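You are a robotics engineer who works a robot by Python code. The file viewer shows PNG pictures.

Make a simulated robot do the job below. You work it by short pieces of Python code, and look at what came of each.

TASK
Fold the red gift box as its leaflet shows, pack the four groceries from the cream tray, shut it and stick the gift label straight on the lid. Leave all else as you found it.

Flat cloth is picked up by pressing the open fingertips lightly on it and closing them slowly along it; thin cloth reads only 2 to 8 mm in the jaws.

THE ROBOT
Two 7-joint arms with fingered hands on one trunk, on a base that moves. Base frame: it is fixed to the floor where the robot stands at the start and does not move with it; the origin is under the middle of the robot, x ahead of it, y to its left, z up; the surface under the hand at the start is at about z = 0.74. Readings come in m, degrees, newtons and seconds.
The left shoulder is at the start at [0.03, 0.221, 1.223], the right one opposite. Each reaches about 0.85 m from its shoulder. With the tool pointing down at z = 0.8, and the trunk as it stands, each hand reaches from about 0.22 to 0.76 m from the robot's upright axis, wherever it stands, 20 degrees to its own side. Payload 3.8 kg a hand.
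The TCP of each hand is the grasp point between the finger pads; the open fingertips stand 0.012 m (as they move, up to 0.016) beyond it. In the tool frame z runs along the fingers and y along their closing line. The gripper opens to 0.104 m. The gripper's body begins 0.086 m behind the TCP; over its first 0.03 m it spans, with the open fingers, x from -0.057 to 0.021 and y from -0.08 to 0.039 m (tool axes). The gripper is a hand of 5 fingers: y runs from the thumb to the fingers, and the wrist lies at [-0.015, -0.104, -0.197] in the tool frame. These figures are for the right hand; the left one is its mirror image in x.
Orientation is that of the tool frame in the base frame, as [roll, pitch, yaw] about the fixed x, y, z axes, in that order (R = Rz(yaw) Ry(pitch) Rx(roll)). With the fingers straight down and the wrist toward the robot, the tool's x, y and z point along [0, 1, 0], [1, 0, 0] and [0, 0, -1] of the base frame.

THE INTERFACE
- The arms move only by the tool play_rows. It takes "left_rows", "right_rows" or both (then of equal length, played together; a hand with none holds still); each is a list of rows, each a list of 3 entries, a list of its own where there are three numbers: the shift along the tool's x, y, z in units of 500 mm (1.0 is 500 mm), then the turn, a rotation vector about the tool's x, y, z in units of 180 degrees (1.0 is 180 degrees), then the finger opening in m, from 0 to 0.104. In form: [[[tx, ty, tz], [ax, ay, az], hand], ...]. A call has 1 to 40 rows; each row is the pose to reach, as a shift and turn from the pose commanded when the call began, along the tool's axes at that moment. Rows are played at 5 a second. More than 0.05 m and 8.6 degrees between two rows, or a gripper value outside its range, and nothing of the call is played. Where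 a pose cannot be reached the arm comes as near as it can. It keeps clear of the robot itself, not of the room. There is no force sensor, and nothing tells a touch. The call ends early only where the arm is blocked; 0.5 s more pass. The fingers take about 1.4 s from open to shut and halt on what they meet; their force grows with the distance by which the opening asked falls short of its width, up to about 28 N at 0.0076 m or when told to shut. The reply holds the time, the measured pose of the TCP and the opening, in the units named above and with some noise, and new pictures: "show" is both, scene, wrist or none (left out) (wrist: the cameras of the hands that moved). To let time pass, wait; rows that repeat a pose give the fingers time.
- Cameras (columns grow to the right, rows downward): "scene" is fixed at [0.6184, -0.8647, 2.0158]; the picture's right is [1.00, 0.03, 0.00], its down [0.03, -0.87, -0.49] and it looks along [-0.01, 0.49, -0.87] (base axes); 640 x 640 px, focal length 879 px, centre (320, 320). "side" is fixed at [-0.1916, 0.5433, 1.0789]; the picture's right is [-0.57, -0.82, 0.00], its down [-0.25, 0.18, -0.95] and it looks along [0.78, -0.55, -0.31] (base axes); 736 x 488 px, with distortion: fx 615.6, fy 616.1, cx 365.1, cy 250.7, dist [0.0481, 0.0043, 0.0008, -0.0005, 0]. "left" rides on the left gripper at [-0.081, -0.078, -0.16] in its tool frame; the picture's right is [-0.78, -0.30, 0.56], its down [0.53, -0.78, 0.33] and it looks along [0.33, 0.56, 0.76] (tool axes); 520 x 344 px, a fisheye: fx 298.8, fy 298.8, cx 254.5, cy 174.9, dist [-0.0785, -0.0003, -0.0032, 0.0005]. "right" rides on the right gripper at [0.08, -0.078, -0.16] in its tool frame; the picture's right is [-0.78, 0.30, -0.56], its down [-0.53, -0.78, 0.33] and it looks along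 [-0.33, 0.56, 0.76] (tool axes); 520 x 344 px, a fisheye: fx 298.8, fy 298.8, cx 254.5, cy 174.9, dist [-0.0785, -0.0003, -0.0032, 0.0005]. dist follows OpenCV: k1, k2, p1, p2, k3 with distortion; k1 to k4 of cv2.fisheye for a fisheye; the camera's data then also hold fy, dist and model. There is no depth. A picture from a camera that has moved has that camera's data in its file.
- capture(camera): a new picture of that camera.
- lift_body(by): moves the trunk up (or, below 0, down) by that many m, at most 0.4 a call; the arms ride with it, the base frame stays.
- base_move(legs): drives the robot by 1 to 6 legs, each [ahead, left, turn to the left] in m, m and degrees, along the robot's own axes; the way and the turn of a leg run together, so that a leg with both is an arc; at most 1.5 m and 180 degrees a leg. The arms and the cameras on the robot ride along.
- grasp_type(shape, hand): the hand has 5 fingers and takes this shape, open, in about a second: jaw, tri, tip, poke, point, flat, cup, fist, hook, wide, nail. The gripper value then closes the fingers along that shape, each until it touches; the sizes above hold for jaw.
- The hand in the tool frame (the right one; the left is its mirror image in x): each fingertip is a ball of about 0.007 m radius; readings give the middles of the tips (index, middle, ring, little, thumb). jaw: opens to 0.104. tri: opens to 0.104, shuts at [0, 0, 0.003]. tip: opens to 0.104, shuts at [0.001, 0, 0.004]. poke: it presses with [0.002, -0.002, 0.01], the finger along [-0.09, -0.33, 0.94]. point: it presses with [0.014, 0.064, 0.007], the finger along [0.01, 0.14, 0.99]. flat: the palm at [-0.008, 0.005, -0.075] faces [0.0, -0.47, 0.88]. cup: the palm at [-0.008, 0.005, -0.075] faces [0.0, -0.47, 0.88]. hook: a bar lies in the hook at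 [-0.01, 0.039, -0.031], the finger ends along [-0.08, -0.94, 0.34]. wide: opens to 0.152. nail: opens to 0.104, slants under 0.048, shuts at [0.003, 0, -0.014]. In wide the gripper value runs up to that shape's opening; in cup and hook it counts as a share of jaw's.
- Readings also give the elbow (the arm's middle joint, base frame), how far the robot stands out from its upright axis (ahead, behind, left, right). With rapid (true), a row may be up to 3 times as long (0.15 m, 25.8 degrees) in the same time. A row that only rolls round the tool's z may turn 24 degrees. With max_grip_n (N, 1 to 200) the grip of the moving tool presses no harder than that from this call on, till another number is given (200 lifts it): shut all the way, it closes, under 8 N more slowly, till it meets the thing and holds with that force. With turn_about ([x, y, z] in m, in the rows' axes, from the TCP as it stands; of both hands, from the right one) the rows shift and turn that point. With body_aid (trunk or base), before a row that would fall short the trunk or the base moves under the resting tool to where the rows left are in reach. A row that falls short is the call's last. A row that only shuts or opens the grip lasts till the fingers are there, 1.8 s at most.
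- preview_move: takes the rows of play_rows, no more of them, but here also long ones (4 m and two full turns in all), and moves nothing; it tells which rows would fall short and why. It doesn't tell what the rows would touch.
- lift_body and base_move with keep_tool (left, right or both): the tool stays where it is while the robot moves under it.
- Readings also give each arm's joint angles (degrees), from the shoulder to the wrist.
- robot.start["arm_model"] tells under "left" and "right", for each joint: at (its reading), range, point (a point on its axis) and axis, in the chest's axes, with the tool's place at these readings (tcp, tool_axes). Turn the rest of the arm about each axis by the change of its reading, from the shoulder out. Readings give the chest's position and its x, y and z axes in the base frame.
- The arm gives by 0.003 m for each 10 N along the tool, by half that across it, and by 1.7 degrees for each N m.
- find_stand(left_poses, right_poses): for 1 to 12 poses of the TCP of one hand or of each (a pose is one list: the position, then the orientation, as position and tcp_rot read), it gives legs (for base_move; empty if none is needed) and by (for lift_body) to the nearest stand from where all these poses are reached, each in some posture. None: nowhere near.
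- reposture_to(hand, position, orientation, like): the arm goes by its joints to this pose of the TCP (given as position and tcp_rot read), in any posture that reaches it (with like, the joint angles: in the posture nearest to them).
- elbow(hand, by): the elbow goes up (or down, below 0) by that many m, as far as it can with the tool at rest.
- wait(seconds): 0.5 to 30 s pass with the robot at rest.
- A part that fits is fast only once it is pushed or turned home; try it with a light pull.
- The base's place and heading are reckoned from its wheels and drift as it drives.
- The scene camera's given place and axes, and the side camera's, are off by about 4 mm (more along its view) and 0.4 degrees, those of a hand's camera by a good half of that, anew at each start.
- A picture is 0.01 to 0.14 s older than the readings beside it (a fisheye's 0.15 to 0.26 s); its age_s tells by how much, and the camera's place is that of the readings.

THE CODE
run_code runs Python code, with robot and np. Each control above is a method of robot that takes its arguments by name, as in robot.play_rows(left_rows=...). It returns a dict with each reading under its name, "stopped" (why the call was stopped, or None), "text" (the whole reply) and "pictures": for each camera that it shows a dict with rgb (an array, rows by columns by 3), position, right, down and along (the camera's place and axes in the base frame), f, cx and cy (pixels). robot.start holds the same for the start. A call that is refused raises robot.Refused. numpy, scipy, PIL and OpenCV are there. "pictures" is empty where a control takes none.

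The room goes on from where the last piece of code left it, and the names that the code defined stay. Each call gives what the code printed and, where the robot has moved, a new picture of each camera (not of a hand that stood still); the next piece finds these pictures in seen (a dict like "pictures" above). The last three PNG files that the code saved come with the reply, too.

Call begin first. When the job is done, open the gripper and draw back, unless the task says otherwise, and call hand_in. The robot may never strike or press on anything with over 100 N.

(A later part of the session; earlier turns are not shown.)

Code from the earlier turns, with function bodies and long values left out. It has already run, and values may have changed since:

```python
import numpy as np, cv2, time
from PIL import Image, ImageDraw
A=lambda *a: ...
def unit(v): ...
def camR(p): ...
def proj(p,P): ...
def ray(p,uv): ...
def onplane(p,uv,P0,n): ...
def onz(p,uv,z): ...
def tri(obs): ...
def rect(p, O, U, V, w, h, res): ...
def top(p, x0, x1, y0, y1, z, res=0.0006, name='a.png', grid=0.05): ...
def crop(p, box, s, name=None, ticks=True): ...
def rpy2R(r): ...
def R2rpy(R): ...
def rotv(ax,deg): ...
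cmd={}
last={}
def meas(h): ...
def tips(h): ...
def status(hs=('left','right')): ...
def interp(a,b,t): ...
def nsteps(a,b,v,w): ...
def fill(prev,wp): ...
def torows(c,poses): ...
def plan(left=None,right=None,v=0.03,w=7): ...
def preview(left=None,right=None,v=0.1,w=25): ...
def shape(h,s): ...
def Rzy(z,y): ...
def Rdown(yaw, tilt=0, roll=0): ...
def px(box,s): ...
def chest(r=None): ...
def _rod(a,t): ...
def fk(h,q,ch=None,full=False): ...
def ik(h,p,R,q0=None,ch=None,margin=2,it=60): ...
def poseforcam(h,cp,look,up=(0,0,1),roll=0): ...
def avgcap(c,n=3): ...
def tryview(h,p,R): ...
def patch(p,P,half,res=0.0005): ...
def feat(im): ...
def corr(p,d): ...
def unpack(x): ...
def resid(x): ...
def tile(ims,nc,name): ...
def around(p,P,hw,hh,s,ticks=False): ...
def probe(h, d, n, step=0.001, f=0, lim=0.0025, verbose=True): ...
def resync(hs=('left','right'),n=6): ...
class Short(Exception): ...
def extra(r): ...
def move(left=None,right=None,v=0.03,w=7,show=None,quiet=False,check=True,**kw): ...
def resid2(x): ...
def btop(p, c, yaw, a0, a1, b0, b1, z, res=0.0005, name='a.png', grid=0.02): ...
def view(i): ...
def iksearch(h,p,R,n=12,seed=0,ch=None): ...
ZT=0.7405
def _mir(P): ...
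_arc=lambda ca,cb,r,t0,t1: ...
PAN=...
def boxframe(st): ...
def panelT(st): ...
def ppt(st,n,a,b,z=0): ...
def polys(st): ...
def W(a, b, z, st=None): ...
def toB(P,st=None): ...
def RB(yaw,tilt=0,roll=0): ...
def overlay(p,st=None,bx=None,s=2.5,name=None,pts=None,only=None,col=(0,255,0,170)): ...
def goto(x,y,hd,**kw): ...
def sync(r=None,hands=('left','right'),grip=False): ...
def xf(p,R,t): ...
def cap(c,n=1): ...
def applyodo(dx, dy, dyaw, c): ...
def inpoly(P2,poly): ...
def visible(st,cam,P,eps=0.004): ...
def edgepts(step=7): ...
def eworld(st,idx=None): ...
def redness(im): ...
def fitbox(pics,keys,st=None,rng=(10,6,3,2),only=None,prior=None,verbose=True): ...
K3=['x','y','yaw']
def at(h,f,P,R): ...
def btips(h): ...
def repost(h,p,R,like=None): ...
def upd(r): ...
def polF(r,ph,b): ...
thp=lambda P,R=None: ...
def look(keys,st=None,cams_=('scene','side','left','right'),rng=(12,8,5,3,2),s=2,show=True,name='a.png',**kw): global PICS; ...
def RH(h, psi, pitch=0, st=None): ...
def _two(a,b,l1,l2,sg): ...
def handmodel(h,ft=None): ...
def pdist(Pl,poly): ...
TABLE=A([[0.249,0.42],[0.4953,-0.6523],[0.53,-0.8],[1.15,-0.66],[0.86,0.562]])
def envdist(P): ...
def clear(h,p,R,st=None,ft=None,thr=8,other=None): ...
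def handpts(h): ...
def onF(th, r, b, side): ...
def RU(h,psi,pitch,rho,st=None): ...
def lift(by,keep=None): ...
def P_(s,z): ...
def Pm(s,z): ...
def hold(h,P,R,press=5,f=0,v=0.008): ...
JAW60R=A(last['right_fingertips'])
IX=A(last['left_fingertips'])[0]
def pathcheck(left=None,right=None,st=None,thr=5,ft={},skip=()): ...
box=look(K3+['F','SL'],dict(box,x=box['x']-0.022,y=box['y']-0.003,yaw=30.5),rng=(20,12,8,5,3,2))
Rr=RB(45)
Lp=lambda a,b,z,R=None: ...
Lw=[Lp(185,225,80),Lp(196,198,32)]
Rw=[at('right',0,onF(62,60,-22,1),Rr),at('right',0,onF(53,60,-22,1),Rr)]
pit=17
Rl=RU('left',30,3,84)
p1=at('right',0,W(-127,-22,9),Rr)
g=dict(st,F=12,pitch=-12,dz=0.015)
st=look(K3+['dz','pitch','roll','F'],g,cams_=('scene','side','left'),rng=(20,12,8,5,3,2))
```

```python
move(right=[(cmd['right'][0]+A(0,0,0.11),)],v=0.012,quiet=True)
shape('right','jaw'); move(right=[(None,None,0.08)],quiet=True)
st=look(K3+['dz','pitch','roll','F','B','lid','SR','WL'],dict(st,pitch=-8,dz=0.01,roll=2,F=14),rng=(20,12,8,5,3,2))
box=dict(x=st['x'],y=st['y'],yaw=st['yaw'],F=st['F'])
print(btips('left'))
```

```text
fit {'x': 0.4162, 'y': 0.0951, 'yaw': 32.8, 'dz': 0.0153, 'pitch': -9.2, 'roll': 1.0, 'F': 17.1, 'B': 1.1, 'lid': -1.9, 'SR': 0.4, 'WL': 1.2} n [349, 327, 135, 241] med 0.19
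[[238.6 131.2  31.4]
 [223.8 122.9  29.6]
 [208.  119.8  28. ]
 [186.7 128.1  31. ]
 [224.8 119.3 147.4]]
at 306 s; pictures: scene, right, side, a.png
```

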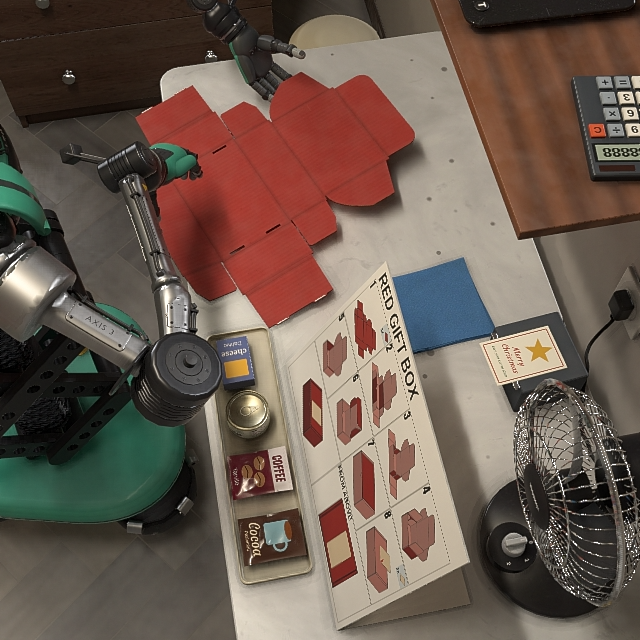

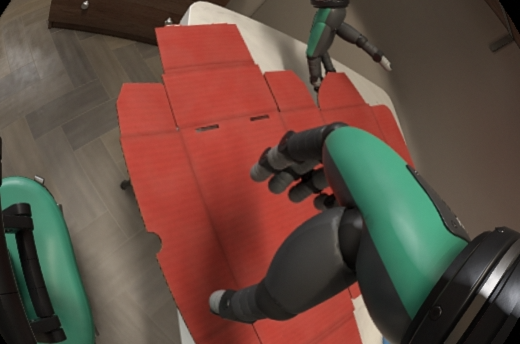

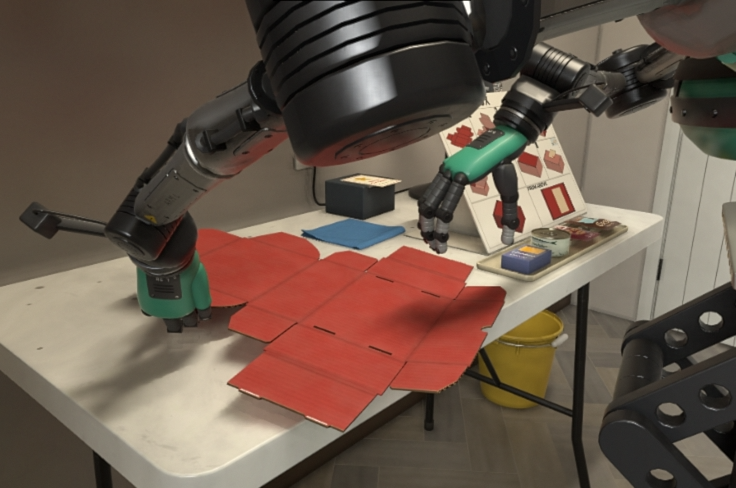

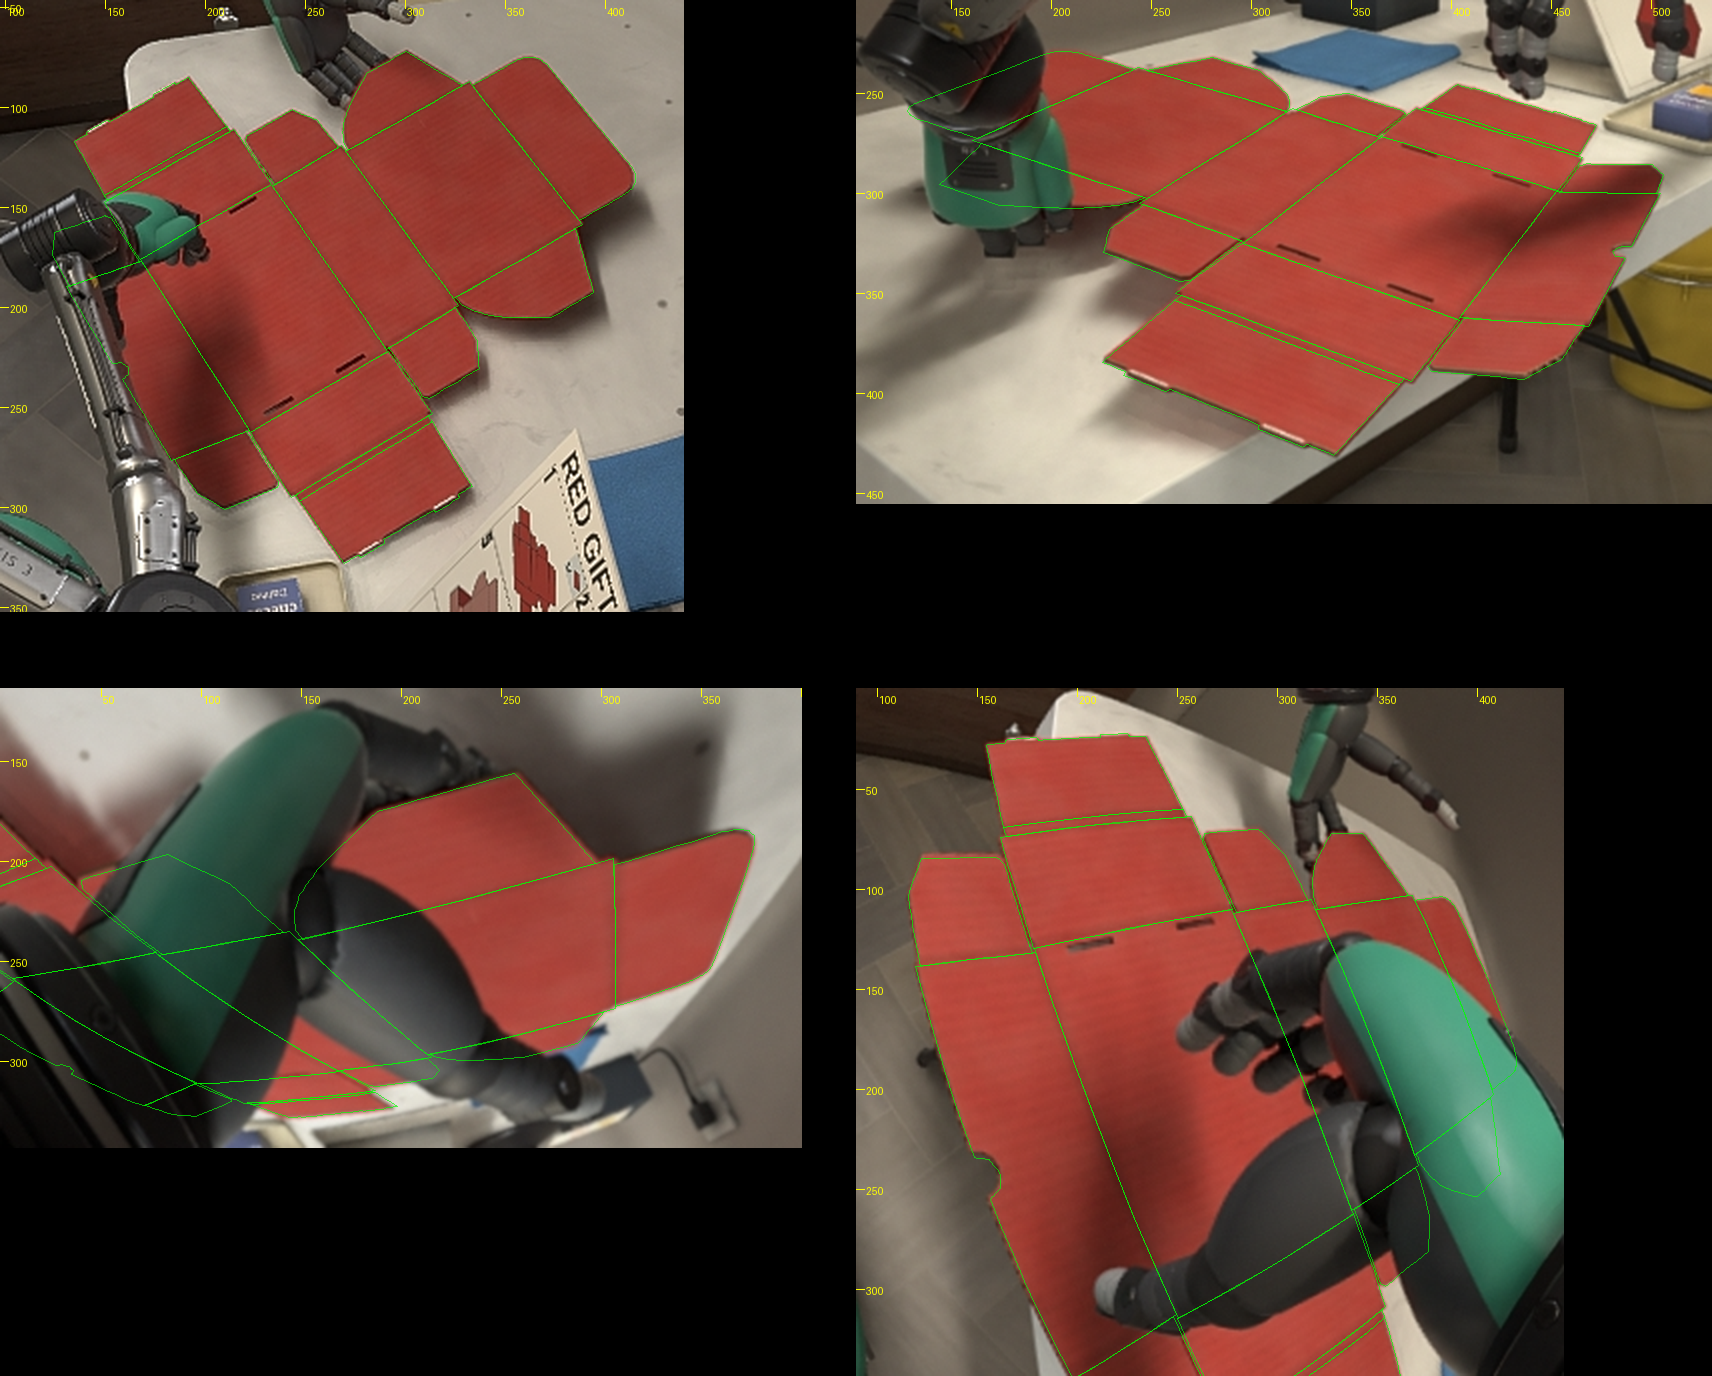

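```python
def seat(h,p,R,st,panels,nrm,ft=None):
    # shift the pose along nrm (pointing from the hand to the panels) until the hand just touches them
    N,P,Rr=handmodel(h,ft); T=panelT(st); p=A(p)-nrm*0.05
    for _ in range(60):
        Q=P@R.T+p; d=min((pdist((Q-T[n][1])@T[n][0],A(PAN[n][2])/1000)-Rr).min() for n in panels)-0.0016
        if d<0.0002: break
        p=p+nrm*d
    return p
def lidpose(Bang,lid,psi,cap_=95,a=234,b=125,pitch=-8):
    s2=dict(box,B=Bang,lid=lid); ph=min(cap_,Bang+lid)
    R=rotv([0,0,1],box['yaw'])@rotv([0,1,0],-ph-1e-9)@rotv([0,0,1],psi+1e-9)@rotv([1,0,0],pitch)@rotv([0,1,0],90)@Rzy([0,-1,0],[1,0,0])
    n=panelT(s2)['WL'][0][:,2]
    return seat('left',ppt(s2,'WL',a,b,-9)-R@IX,R,s2,['WL','lid','BL'],n),R,s2
Rr=RB(45)
move(right=[(W(-12,30,55),Rr)],quiet=True); move(right=[(W(-12,30,8),)],v=0.005)
box.update({k:v for k,v in look(K3+['dz','B','lid','WL','F'],dict(box,B=15,lid=3),show=False,rng=(16,10,6,3,2)).items() if k in K3+['F']})
seq=[(20,5,24),(30,7,18),(40,8,12),(50,8,7),(60,8,2),(70,8,-3),(80,8,-6),(95,8,-10),(112,8,-10)]
for Bg,ld,psi in seq:
    p,R,s2=lidpose(Bg,ld,psi); print(Bg,np.round(toB(p+R@IX)),clear('left',p,R,s2,thr=10,other=meas('right')),'|| R:',clear('right',*meas('right'),s2,thr=10).split('| base')[-1])
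move(left=[lidpose(*s)[:2] for s in seq[:4]],v=0.005,w=3); status(['right'])
st=look(K3+['dz','B','lid','WL'],dict(box,B=50,lid=6),rng=(16,10,6,3,2))
```

```text
R p [0.3906 0.1154 0.7544] rpy [179.3   0.1 167.9] g 0.0784 err mm [0.8 1.6 5.9] deg [ 0.7 -0.2  0.1] J [58, 34, -82, 108, 37, -52, 29]
fit {'x': 0.4192, 'y': 0.0954, 'yaw': 32.1, 'dz': 0.0021, 'B': 13.6, 'lid': 0.7, 'WL': 22.5, 'F': 18.3} n [424, 314, 163, 178] med 0.23
20 [227. 125.  52.] WL:index1+0,index2+2,indextip+7 || R: :thtip-1,indextip+1,middletip+1
30 [214. 125.  82.] WL:index1+0,index2+1,indextip+6 || R: :thtip-1,indextip+1,middletip+1
40 [197. 125. 108.] WL:index1+0,index2+1,indextip+6 || R: :thtip-1,indextip+1,middletip+1
50 [176. 125. 128.] WL:index1+0,index2+1,indextip+6 || R: :thtip-1,indextip+1,middletip+1
60 [153. 125. 145.] WL:index1+0,index2+1,indextip+6 || R: :thtip-1,indextip+1,middletip+1
70 [126. 125. 157.] WL:index1+0,index2+1,indextip+6 || R: :thtip-1,indextip+1,middletip+1
80 [ 99. 125. 164.] WL:index1+0,index2+1,indextip+6 || R: :thtip-1,indextip+1,middletip+1
95 [ 54. 125. 166.] WL:index1+0,index2+1,ringtip+1 || R: :thtip-1,indextip+1,middletip+1 | B:little2+6,little1+7,littletip+7 | lid:little1+9,palm+9
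112 [ 17. 125. 160.] WL:littletip+0,ringtip+3,little2+8 || R: :thtip-1,indextip+1,middletip+1 | B:little2-9,little1-8,ring1-8 | lid:palm-15,ring1-10,little1-7 | T:flange-7
L p [0.4527 0.2773 0.8923] rpy [ -71.2   57.7 -134.8] g 0.0932 err mm [-0.4  0.9  0.2] deg [ 0.4 -0.2  0.2] J [30, 49, -36, 86, 139, -37, 29]
R p [0.3901 0.115  0.7542] rpy [179.6   0.  167.8] g 0.0757 err mm [0.3 1.2 5.7] deg [ 0.4 -0.1  0. ] J [58, 34, -82, 108, 38, -52, 29]
fit {'x': 0.4188, 'y': 0.0949, 'yaw': 31.9, 'dz': 0.0012, 'B': 45.7, 'lid': 9.6, 'WL': 20.9} n [417, 196, 123, 142] med 0.21
at 321 s; pictures: scene, right, left, side
```

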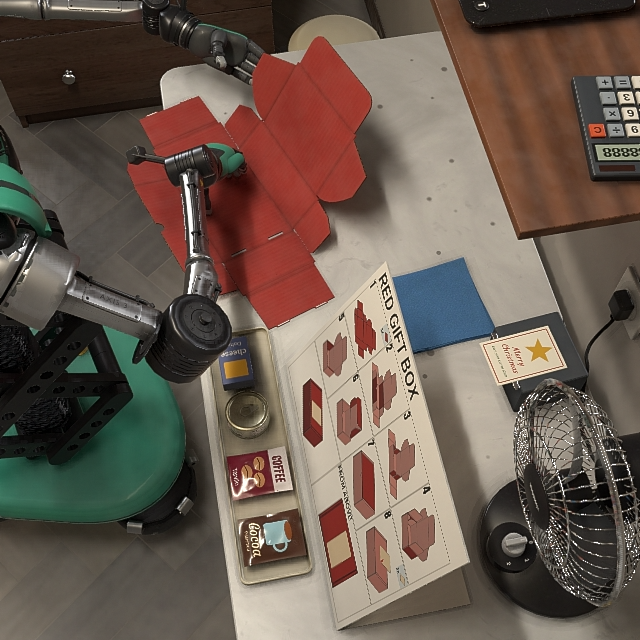

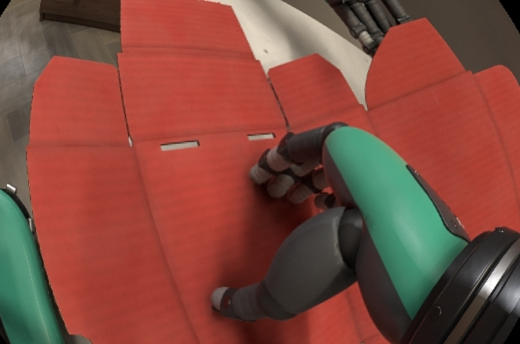

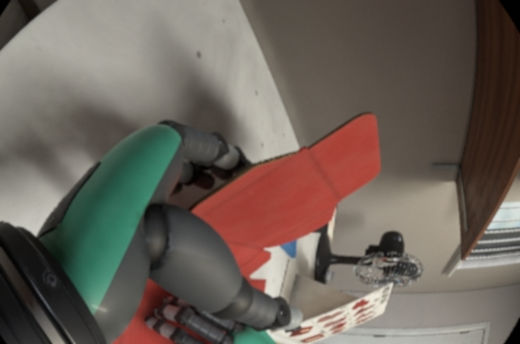

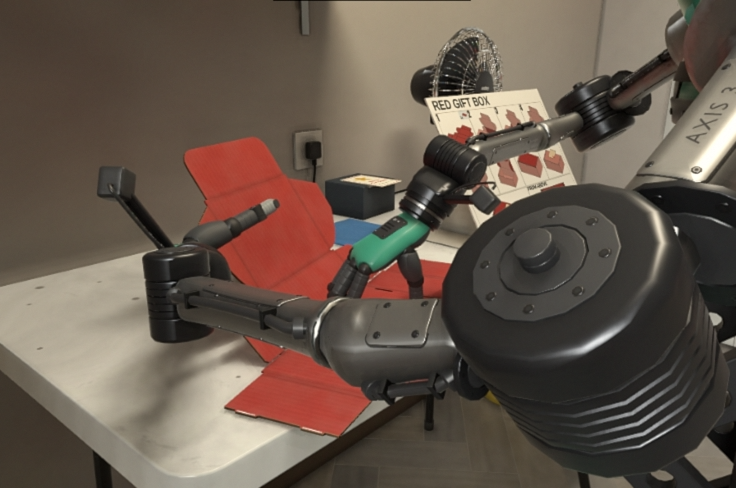

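```python
def tile(ims,nc,name,maxw=1600):
    w=max(i.width for i in ims); h=max(i.height for i in ims); T=Image.new('RGB',(w*nc,h*((len(ims)+nc-1)//nc)))
    for k,i in enumerate(ims): T.paste(i,((k%nc)*w,(k//nc)*h))
    s=min(1,maxw/T.width,1400/T.height)
    if s<1: T=T.resize((int(T.width*s),int(T.height*s)),Image.LANCZOS)
    T.save(name)
seq2=[(58,9,3),(68,9,-2),(78,9,-6),(86,9,-8)]
ps=[lidpose(*s,b=112,pitch=-14) for s in seq2]
for p,R,s2 in ps: print(np.round(toB(p+R@IX)),clear('left',p,R,s2,thr=10,other=meas('right')))
move(left=[x[:2] for x in ps],v=0.005,w=3); status(['right'])
st=look(K3+['dz','B','lid','WL'],dict(box,B=83,lid=10,WL=15),rng=(16,10,6,3,2))
```

```text
[159. 112. 141.] lid:indextip+9 | WL:indextip+0,index1+2,index2+4
[133. 112. 155.] lid:indextip+9 | WL:indextip+0,index1+2,index2+4
[105. 112. 164.] lid:indextip+9 | WL:indextip+0,index1+2,index2+4
[ 83. 112. 167.] lid:indextip+9 | WL:indextip+0,index1+2,index2+4
L p [0.3741 0.2224 0.8998] rpy [162.6  80.6  91.3] g 0.0939 err mm [-0.5  2.2  0.5] deg [-0.   0.1  0.2] J [9, 51, -19, 102, 136, -40, -10]
R p [0.3899 0.1139 0.754 ] rpy [179.6   0.  167.8] g 0.0761 err mm [0.  0.1 5.5] deg [ 0.4 -0.1  0. ] J [58, 34, -82, 108, 38, -52, 29]
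fit {'x': 0.4194, 'y': 0.0944, 'yaw': 31.9, 'dz': 0.0006, 'B': 85.7, 'lid': 6.6, 'WL': 14.6} n [524, 343, 207, 153] med 0.22
at 329 s; pictures: scene, left, side, a.png
```

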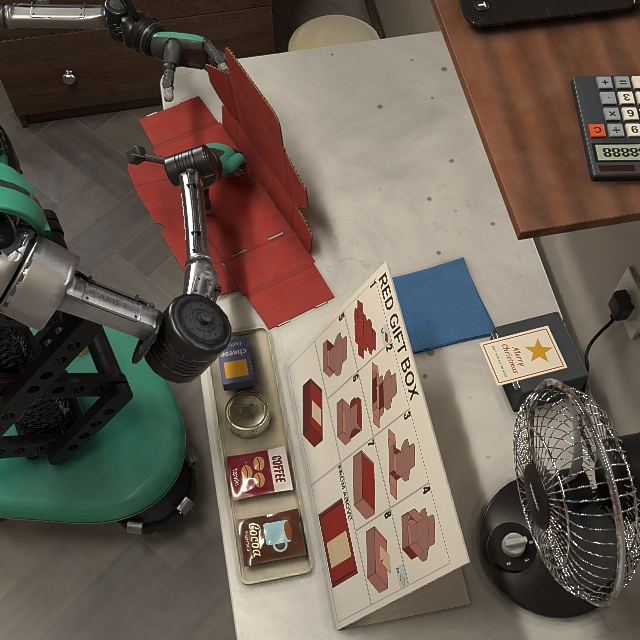

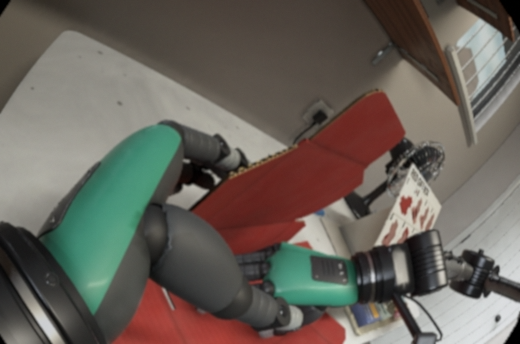

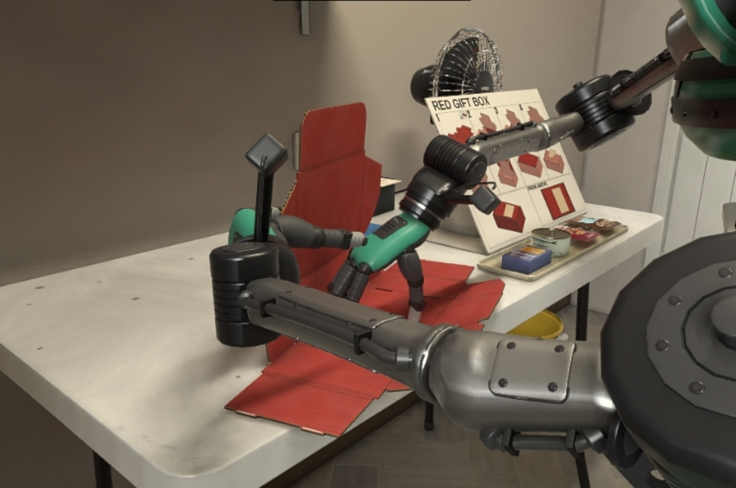

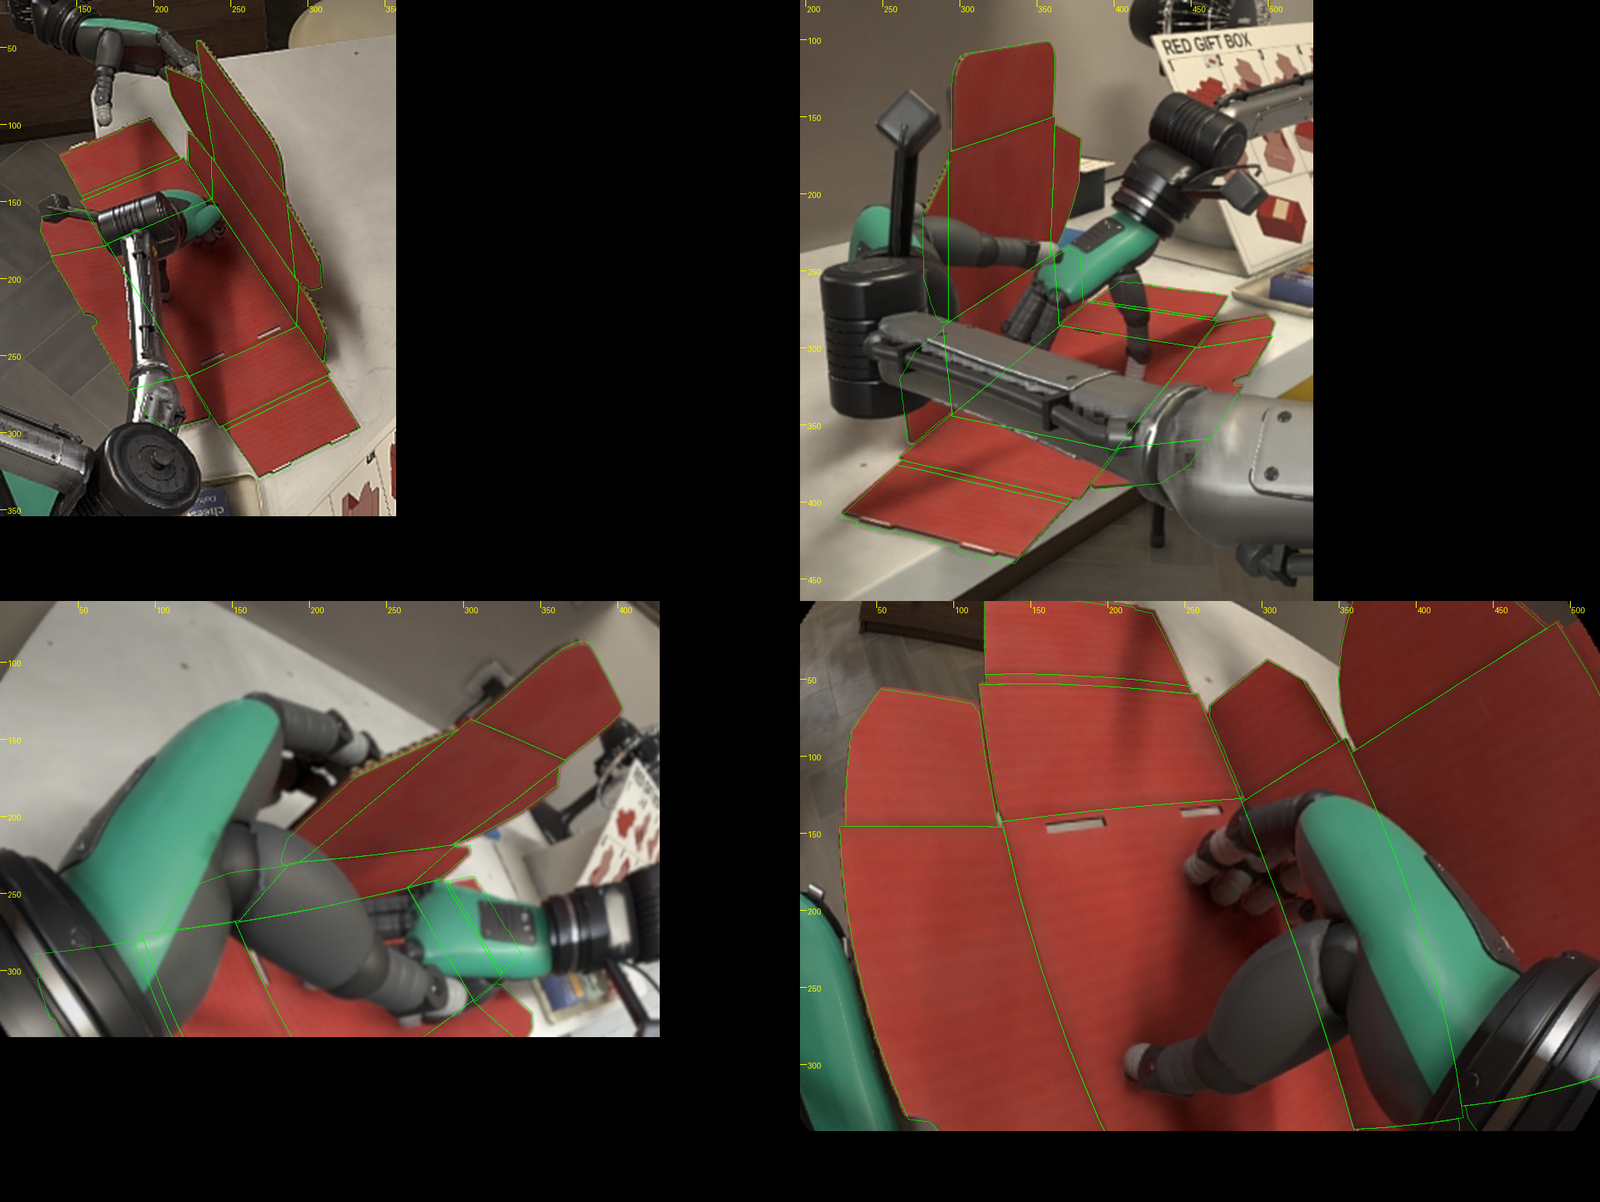

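```python
box.update({k:st[k] for k in K3})
ps=[lidpose(*s,b=112,pitch=-14) for s in [(76,6,-5),(66,3,-1),(54,2,4)]]
move(left=[x[:2] for x in ps],v=0.008,w=4)
st=look(K3+['B','lid','WL','F'],dict(box,B=63,lid=2,WL=5),rng=(16,10,6,3,2),show=False)
upd(robot.wait(seconds=5))
st=look(K3+['B','lid','WL','F'],st,rng=(10,6,3,2))
box=st
for Bang in (105,112,118):
    print(Bang,clear('right',W(-42,30,13),RB(22),dict(box,B=Bang,lid=8),ft=JAW60R,thr=15))
```

```text
L p [0.4584 0.2698 0.8936] rpy [ -70.    55.8 -140.9] g 0.0966 err mm [-0.9 -0.5  0.2] deg [-0. -0. -0.] J [35, 45, -37, 78, 137, -48, 30]
fit {'x': 0.4194, 'y': 0.0954, 'yaw': 31.9, 'B': 58.1, 'lid': -4.4, 'WL': -110.6, 'F': 17.9} n [353, 184, 111, 132] med 0.28
fit {'x': 0.4194, 'y': 0.0954, 'yaw': 31.9, 'B': 57.4, 'lid': -3.5, 'WL': -111.0, 'F': 17.8} n [366, 181, 112, 133] med 0.21
105 table:indextip+1,thtip+2,middletip+3 | base:indextip-2,middletip+0,thtip+1 | F:thtip-4,th2+11
112 table:indextip+1,thtip+2,middletip+3 | base:indextip-2,middletip+0,thtip+1 | F:thtip-4,th2+11 | lid:palm+10,little1+15
118 table:indextip+1,thtip+2,middletip+3 | base:indextip-2,middletip+0,thtip+1 | F:thtip-4,th2+11 | B:ring1+12,ring2+13 | lid:palm-2,little1+2,ring1+5 | T:flange+11
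at 343 s; pictures: scene, left, side, a.png
```

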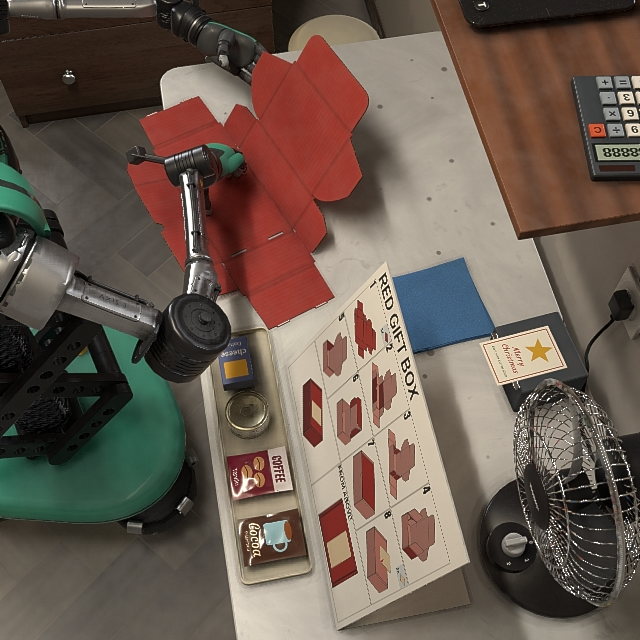

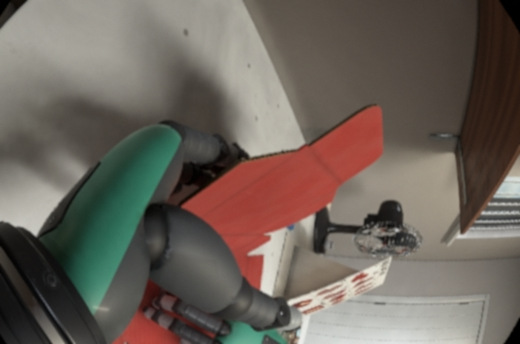

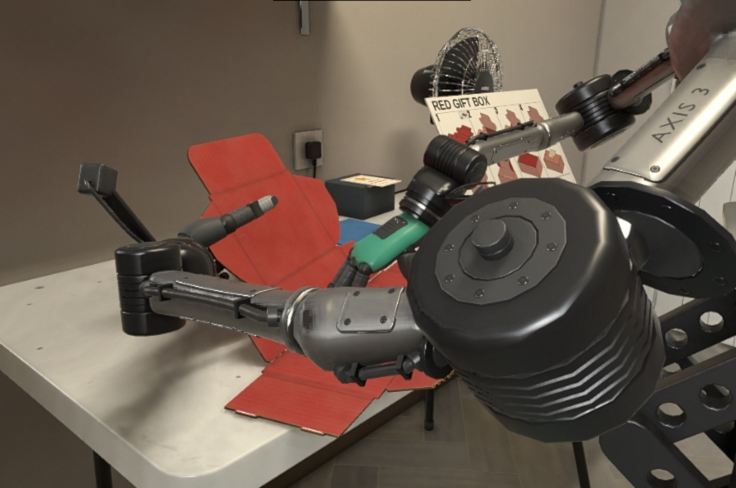

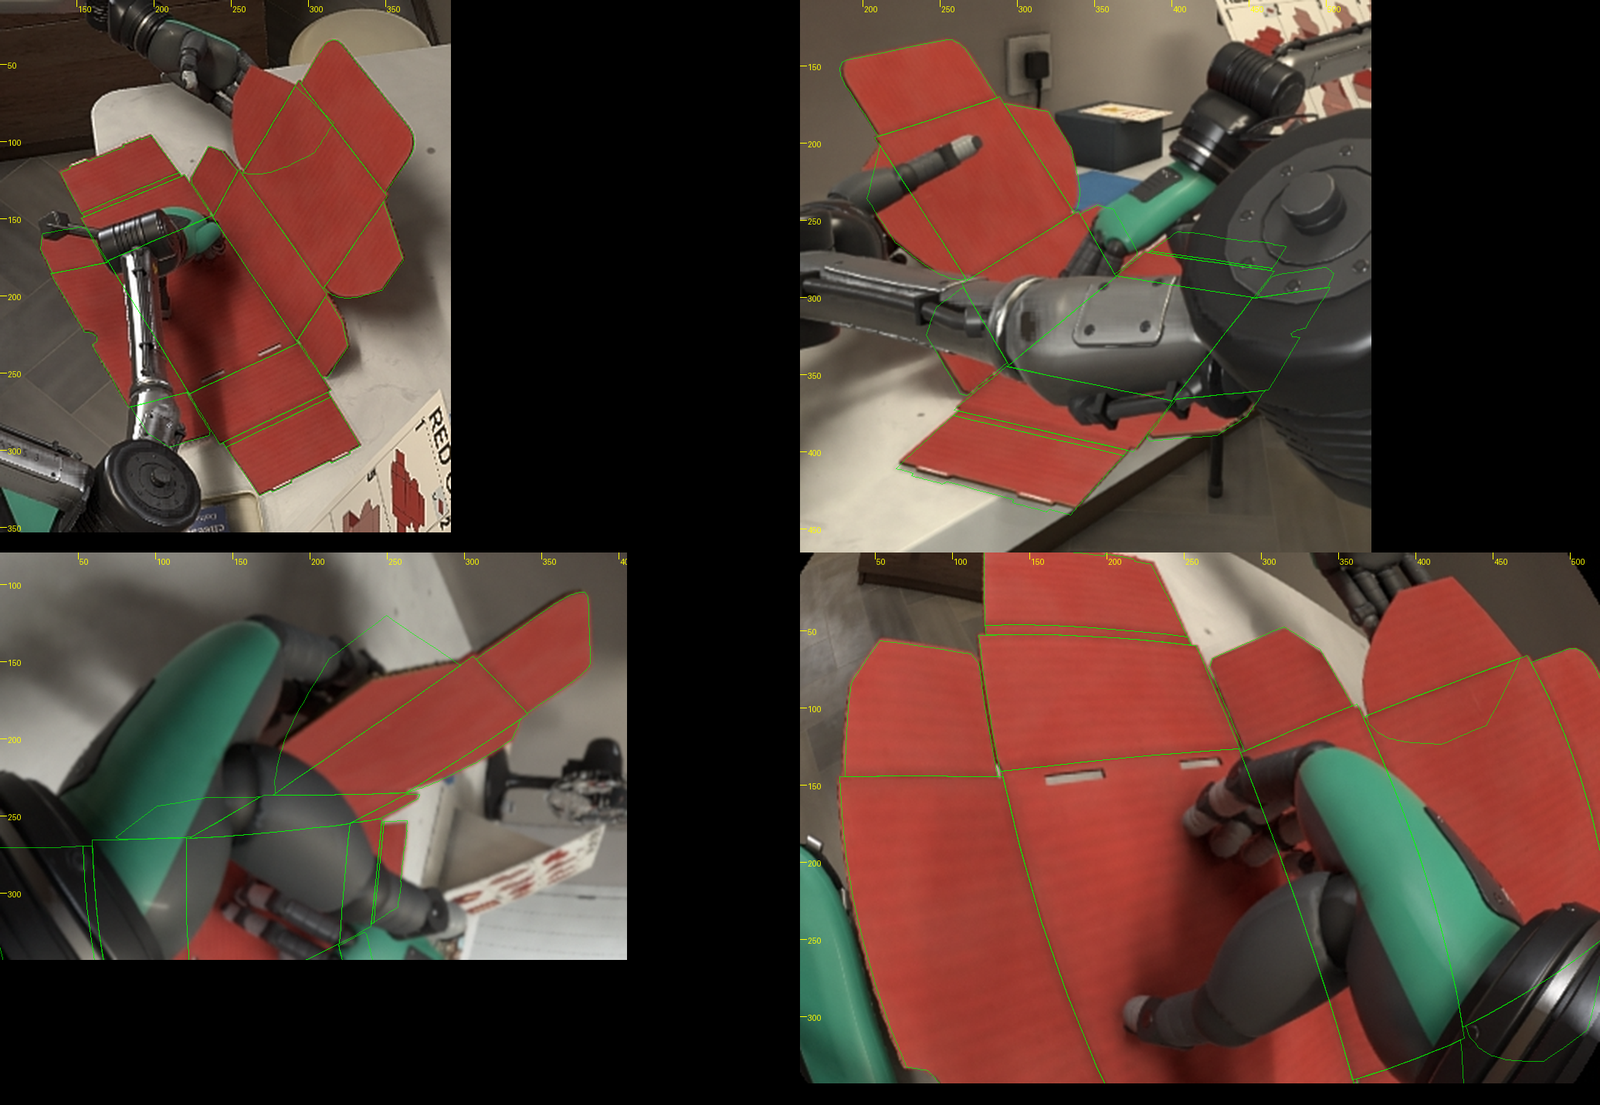

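```python
box['WL']=10; box=fitbox(PICS,['WL','B','lid'],box,rng=(6,3,2))
move(right=[(cmd['right'][0]+A(0,0,0.03),)],v=0.008,quiet=True)
Rw=[(W(-49,36,38),RB(10),0.042)]; pathcheck(right=Rw); move(right=Rw); print(last['right_fingertips'])
move(right=[(W(-49,36,7),)],v=0.006); print(btips('right'))
box.update({k:v for k,v in look(K3,box,show=False,rng=(8,4,2)).items() if k in K3})
seq3=[(62,5,2),(75,8,-4),(88,8,-8),(98,8,-10),(108,8,-12),(118,8,-12)]
ps=[lidpose(*s,a=222,b=104,pitch=-16,cap_=100) for s in seq3]
for p,R,s2 in ps: print(np.round(toB(p+R@IX)),clear('left',p,R,s2,thr=8,other=meas('right')),'||',clear('right',*meas('right'),s2,thr=12).split('| F:')[-1])
```

```text
fit {'WL': 9.0, 'B': 57.0, 'lid': -3.0} n [393, 178, 121, 155] med 0.28
check right {}
R p [0.3575 0.0998 0.7783] rpy [180.   -0.1 132.1] g 0.0416 err mm [-1.2 -0.3 -0.2] deg [0.1 0.1 0.2] J [50, 27, -79, 118, 13, -84, 69]
[[0.0057, 0.0279, 0.0042], [-0.0108, 0.0279, 0.0046], [-0.0274, 0.0295, -0.0008], [-0.0427, 0.0321, -0.0122], [0.0, -0.027, 0.0031]]
R p [0.3572 0.1021 0.7538] rpy [180.   -0.4 132. ] g 0.0425 err mm [-1.6  2.   6.3] deg [0.3 0.3 0.1] J [49, 27, -81, 115, 11, -80, 70]
[[-22.6  49.7   9. ]
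 [-19.9  32.8   8.6]
 [-15.4  16.7  13.9]
 [-11.7   2.2  25.6]
 [-79.5  33.9  10.7]]
fit {'x': 0.4197, 'y': 0.0974, 'yaw': 31.9} n [275, 180, 124, 137] med 0.34
[141. 105. 136.] lid:middletip+1,indextip+2,ringtip+5 | WL:middletip+0,indextip+1,index2+3 || thtip-4,th2+9
[105. 105. 150.] lid:indextip+2,middletip+2,ringtip+8 | WL:indextip+0,middletip+0,index2+3 || thtip-4,th2+9
[ 70. 105. 154.] lid:indextip+2,middletip+3 | WL:indextip+0,middletip+0,index2+3 || thtip-4,th2+9
[ 45. 105. 153.] lid:indextip+3,middletip+3 | WL:middletip+0,indextip+2,ringtip+2 || thtip-4,th2+9
[ 23. 106. 148.] lid:middletip+5,indextip+7 | WL:ringtip+0,middletip+1,littletip+5 || thtip-4,th2+9
[  3. 107. 141.] lid:middletip+7 | WL:ringtip+0,littletip+3,middletip+4 || thtip-4,th2+9 | lid:palm+10
at 350 s; pictures: scene, right, side
```

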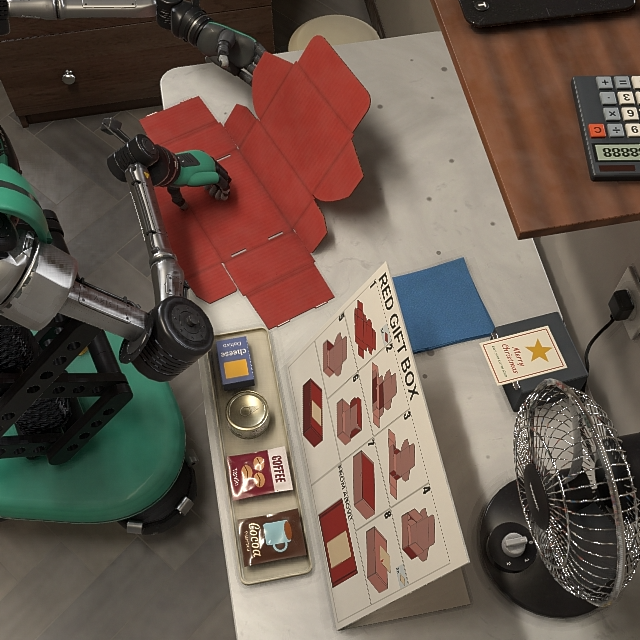

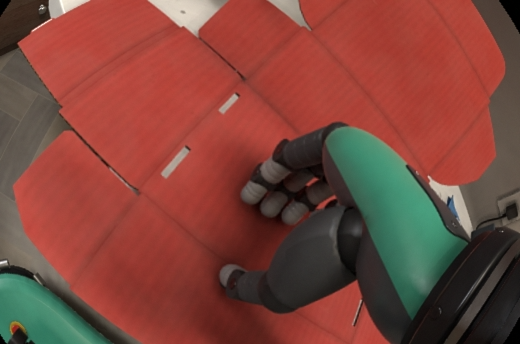

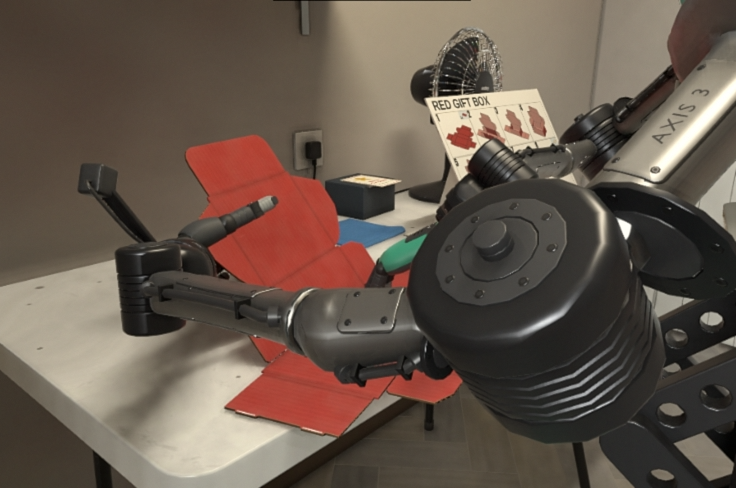

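```python
move(left=[x[:2] for x in ps[:4]],v=0.005,w=3); status(['right'])
st=look(K3+['dz','pitch','B','lid','WL'],dict(box,B=98,lid=8),rng=(12,8,5,3,2),show=False)
move(left=[x[:2] for x in ps[4:]],v=0.004,w=3); status(['right'])
upd(robot.wait(seconds=3))
st=look(K3+['dz','pitch','B','lid','WL'],dict(st,B=116,lid=9),rng=(12,8,5,3,2),name='a.png')
move(left=[x[:2] for x in ps[4::-1][:4]],v=0.008,w=4)
upd(robot.wait(seconds=3))
st=look(K3+['B','lid','WL'],dict(st,B=88,lid=2,dz=0,pitch=0),rng=(16,10,5,3,2),name='b.png',prior={'WL':0.3})
```

```text
L p [0.347  0.1999 0.8817] rpy [151.2  75.8  78.2] g 0.0937 err mm [-0.8  0.3  0.4] deg [0.1 0.1 0.2] J [2, 52, -16, 106, 137, -40, -18]
R p [0.3582 0.1037 0.7552] rpy [179.8  -0.6 132. ] g 0.0426 err mm [-0.5  3.6  7.7] deg [0.6 0.3 0.1] J [49, 27, -81, 115, 11, -80, 70]
fit {'x': 0.4195, 'y': 0.0964, 'yaw': 31.4, 'dz': -0.0013, 'pitch': -1.2, 'B': 99.1, 'lid': 7.1, 'WL': 14.5} n [566, 247, 181, 125] med 0.56
L p [0.3097 0.1779 0.8715] rpy [154.6  74.5  81.7] g 0.0939 err mm [-0.8 -0.2  1.5] deg [-0.1 -0.3  0.1] J [-9, 55, -11, 113, 139, -37, -23]
R p [0.3582 0.1032 0.755 ] rpy [179.9  -0.5 131.9] g 0.0419 err mm [-0.6  3.1  7.5] deg [0.4 0.3 0. ] J [49, 27, -81, 115, 11, -80, 70]
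fit {'x': 0.4193, 'y': 0.0934, 'yaw': 32.1, 'dz': 0.0026, 'pitch': 0.1, 'B': 116.6, 'lid': 11.8, 'WL': 6.4} n [385, 231, 230, 118] med 0.45
L p [0.3962 0.2289 0.893 ] rpy [-103.4   81.9 -178. ] g 0.0942 err mm [-1.2 -0.8  0.2] deg [-0.   0.  -0.3] J [20, 49, -27, 93, 137, -46, 2]
fit {'x': 0.4205, 'y': 0.0939, 'yaw': 32.0, 'B': 94.7, 'lid': -3.5, 'WL': 8.6} n [416, 258, 200, 110] med 0.49
at 376 s; pictures: scene, left, side, a.png, b.png
```

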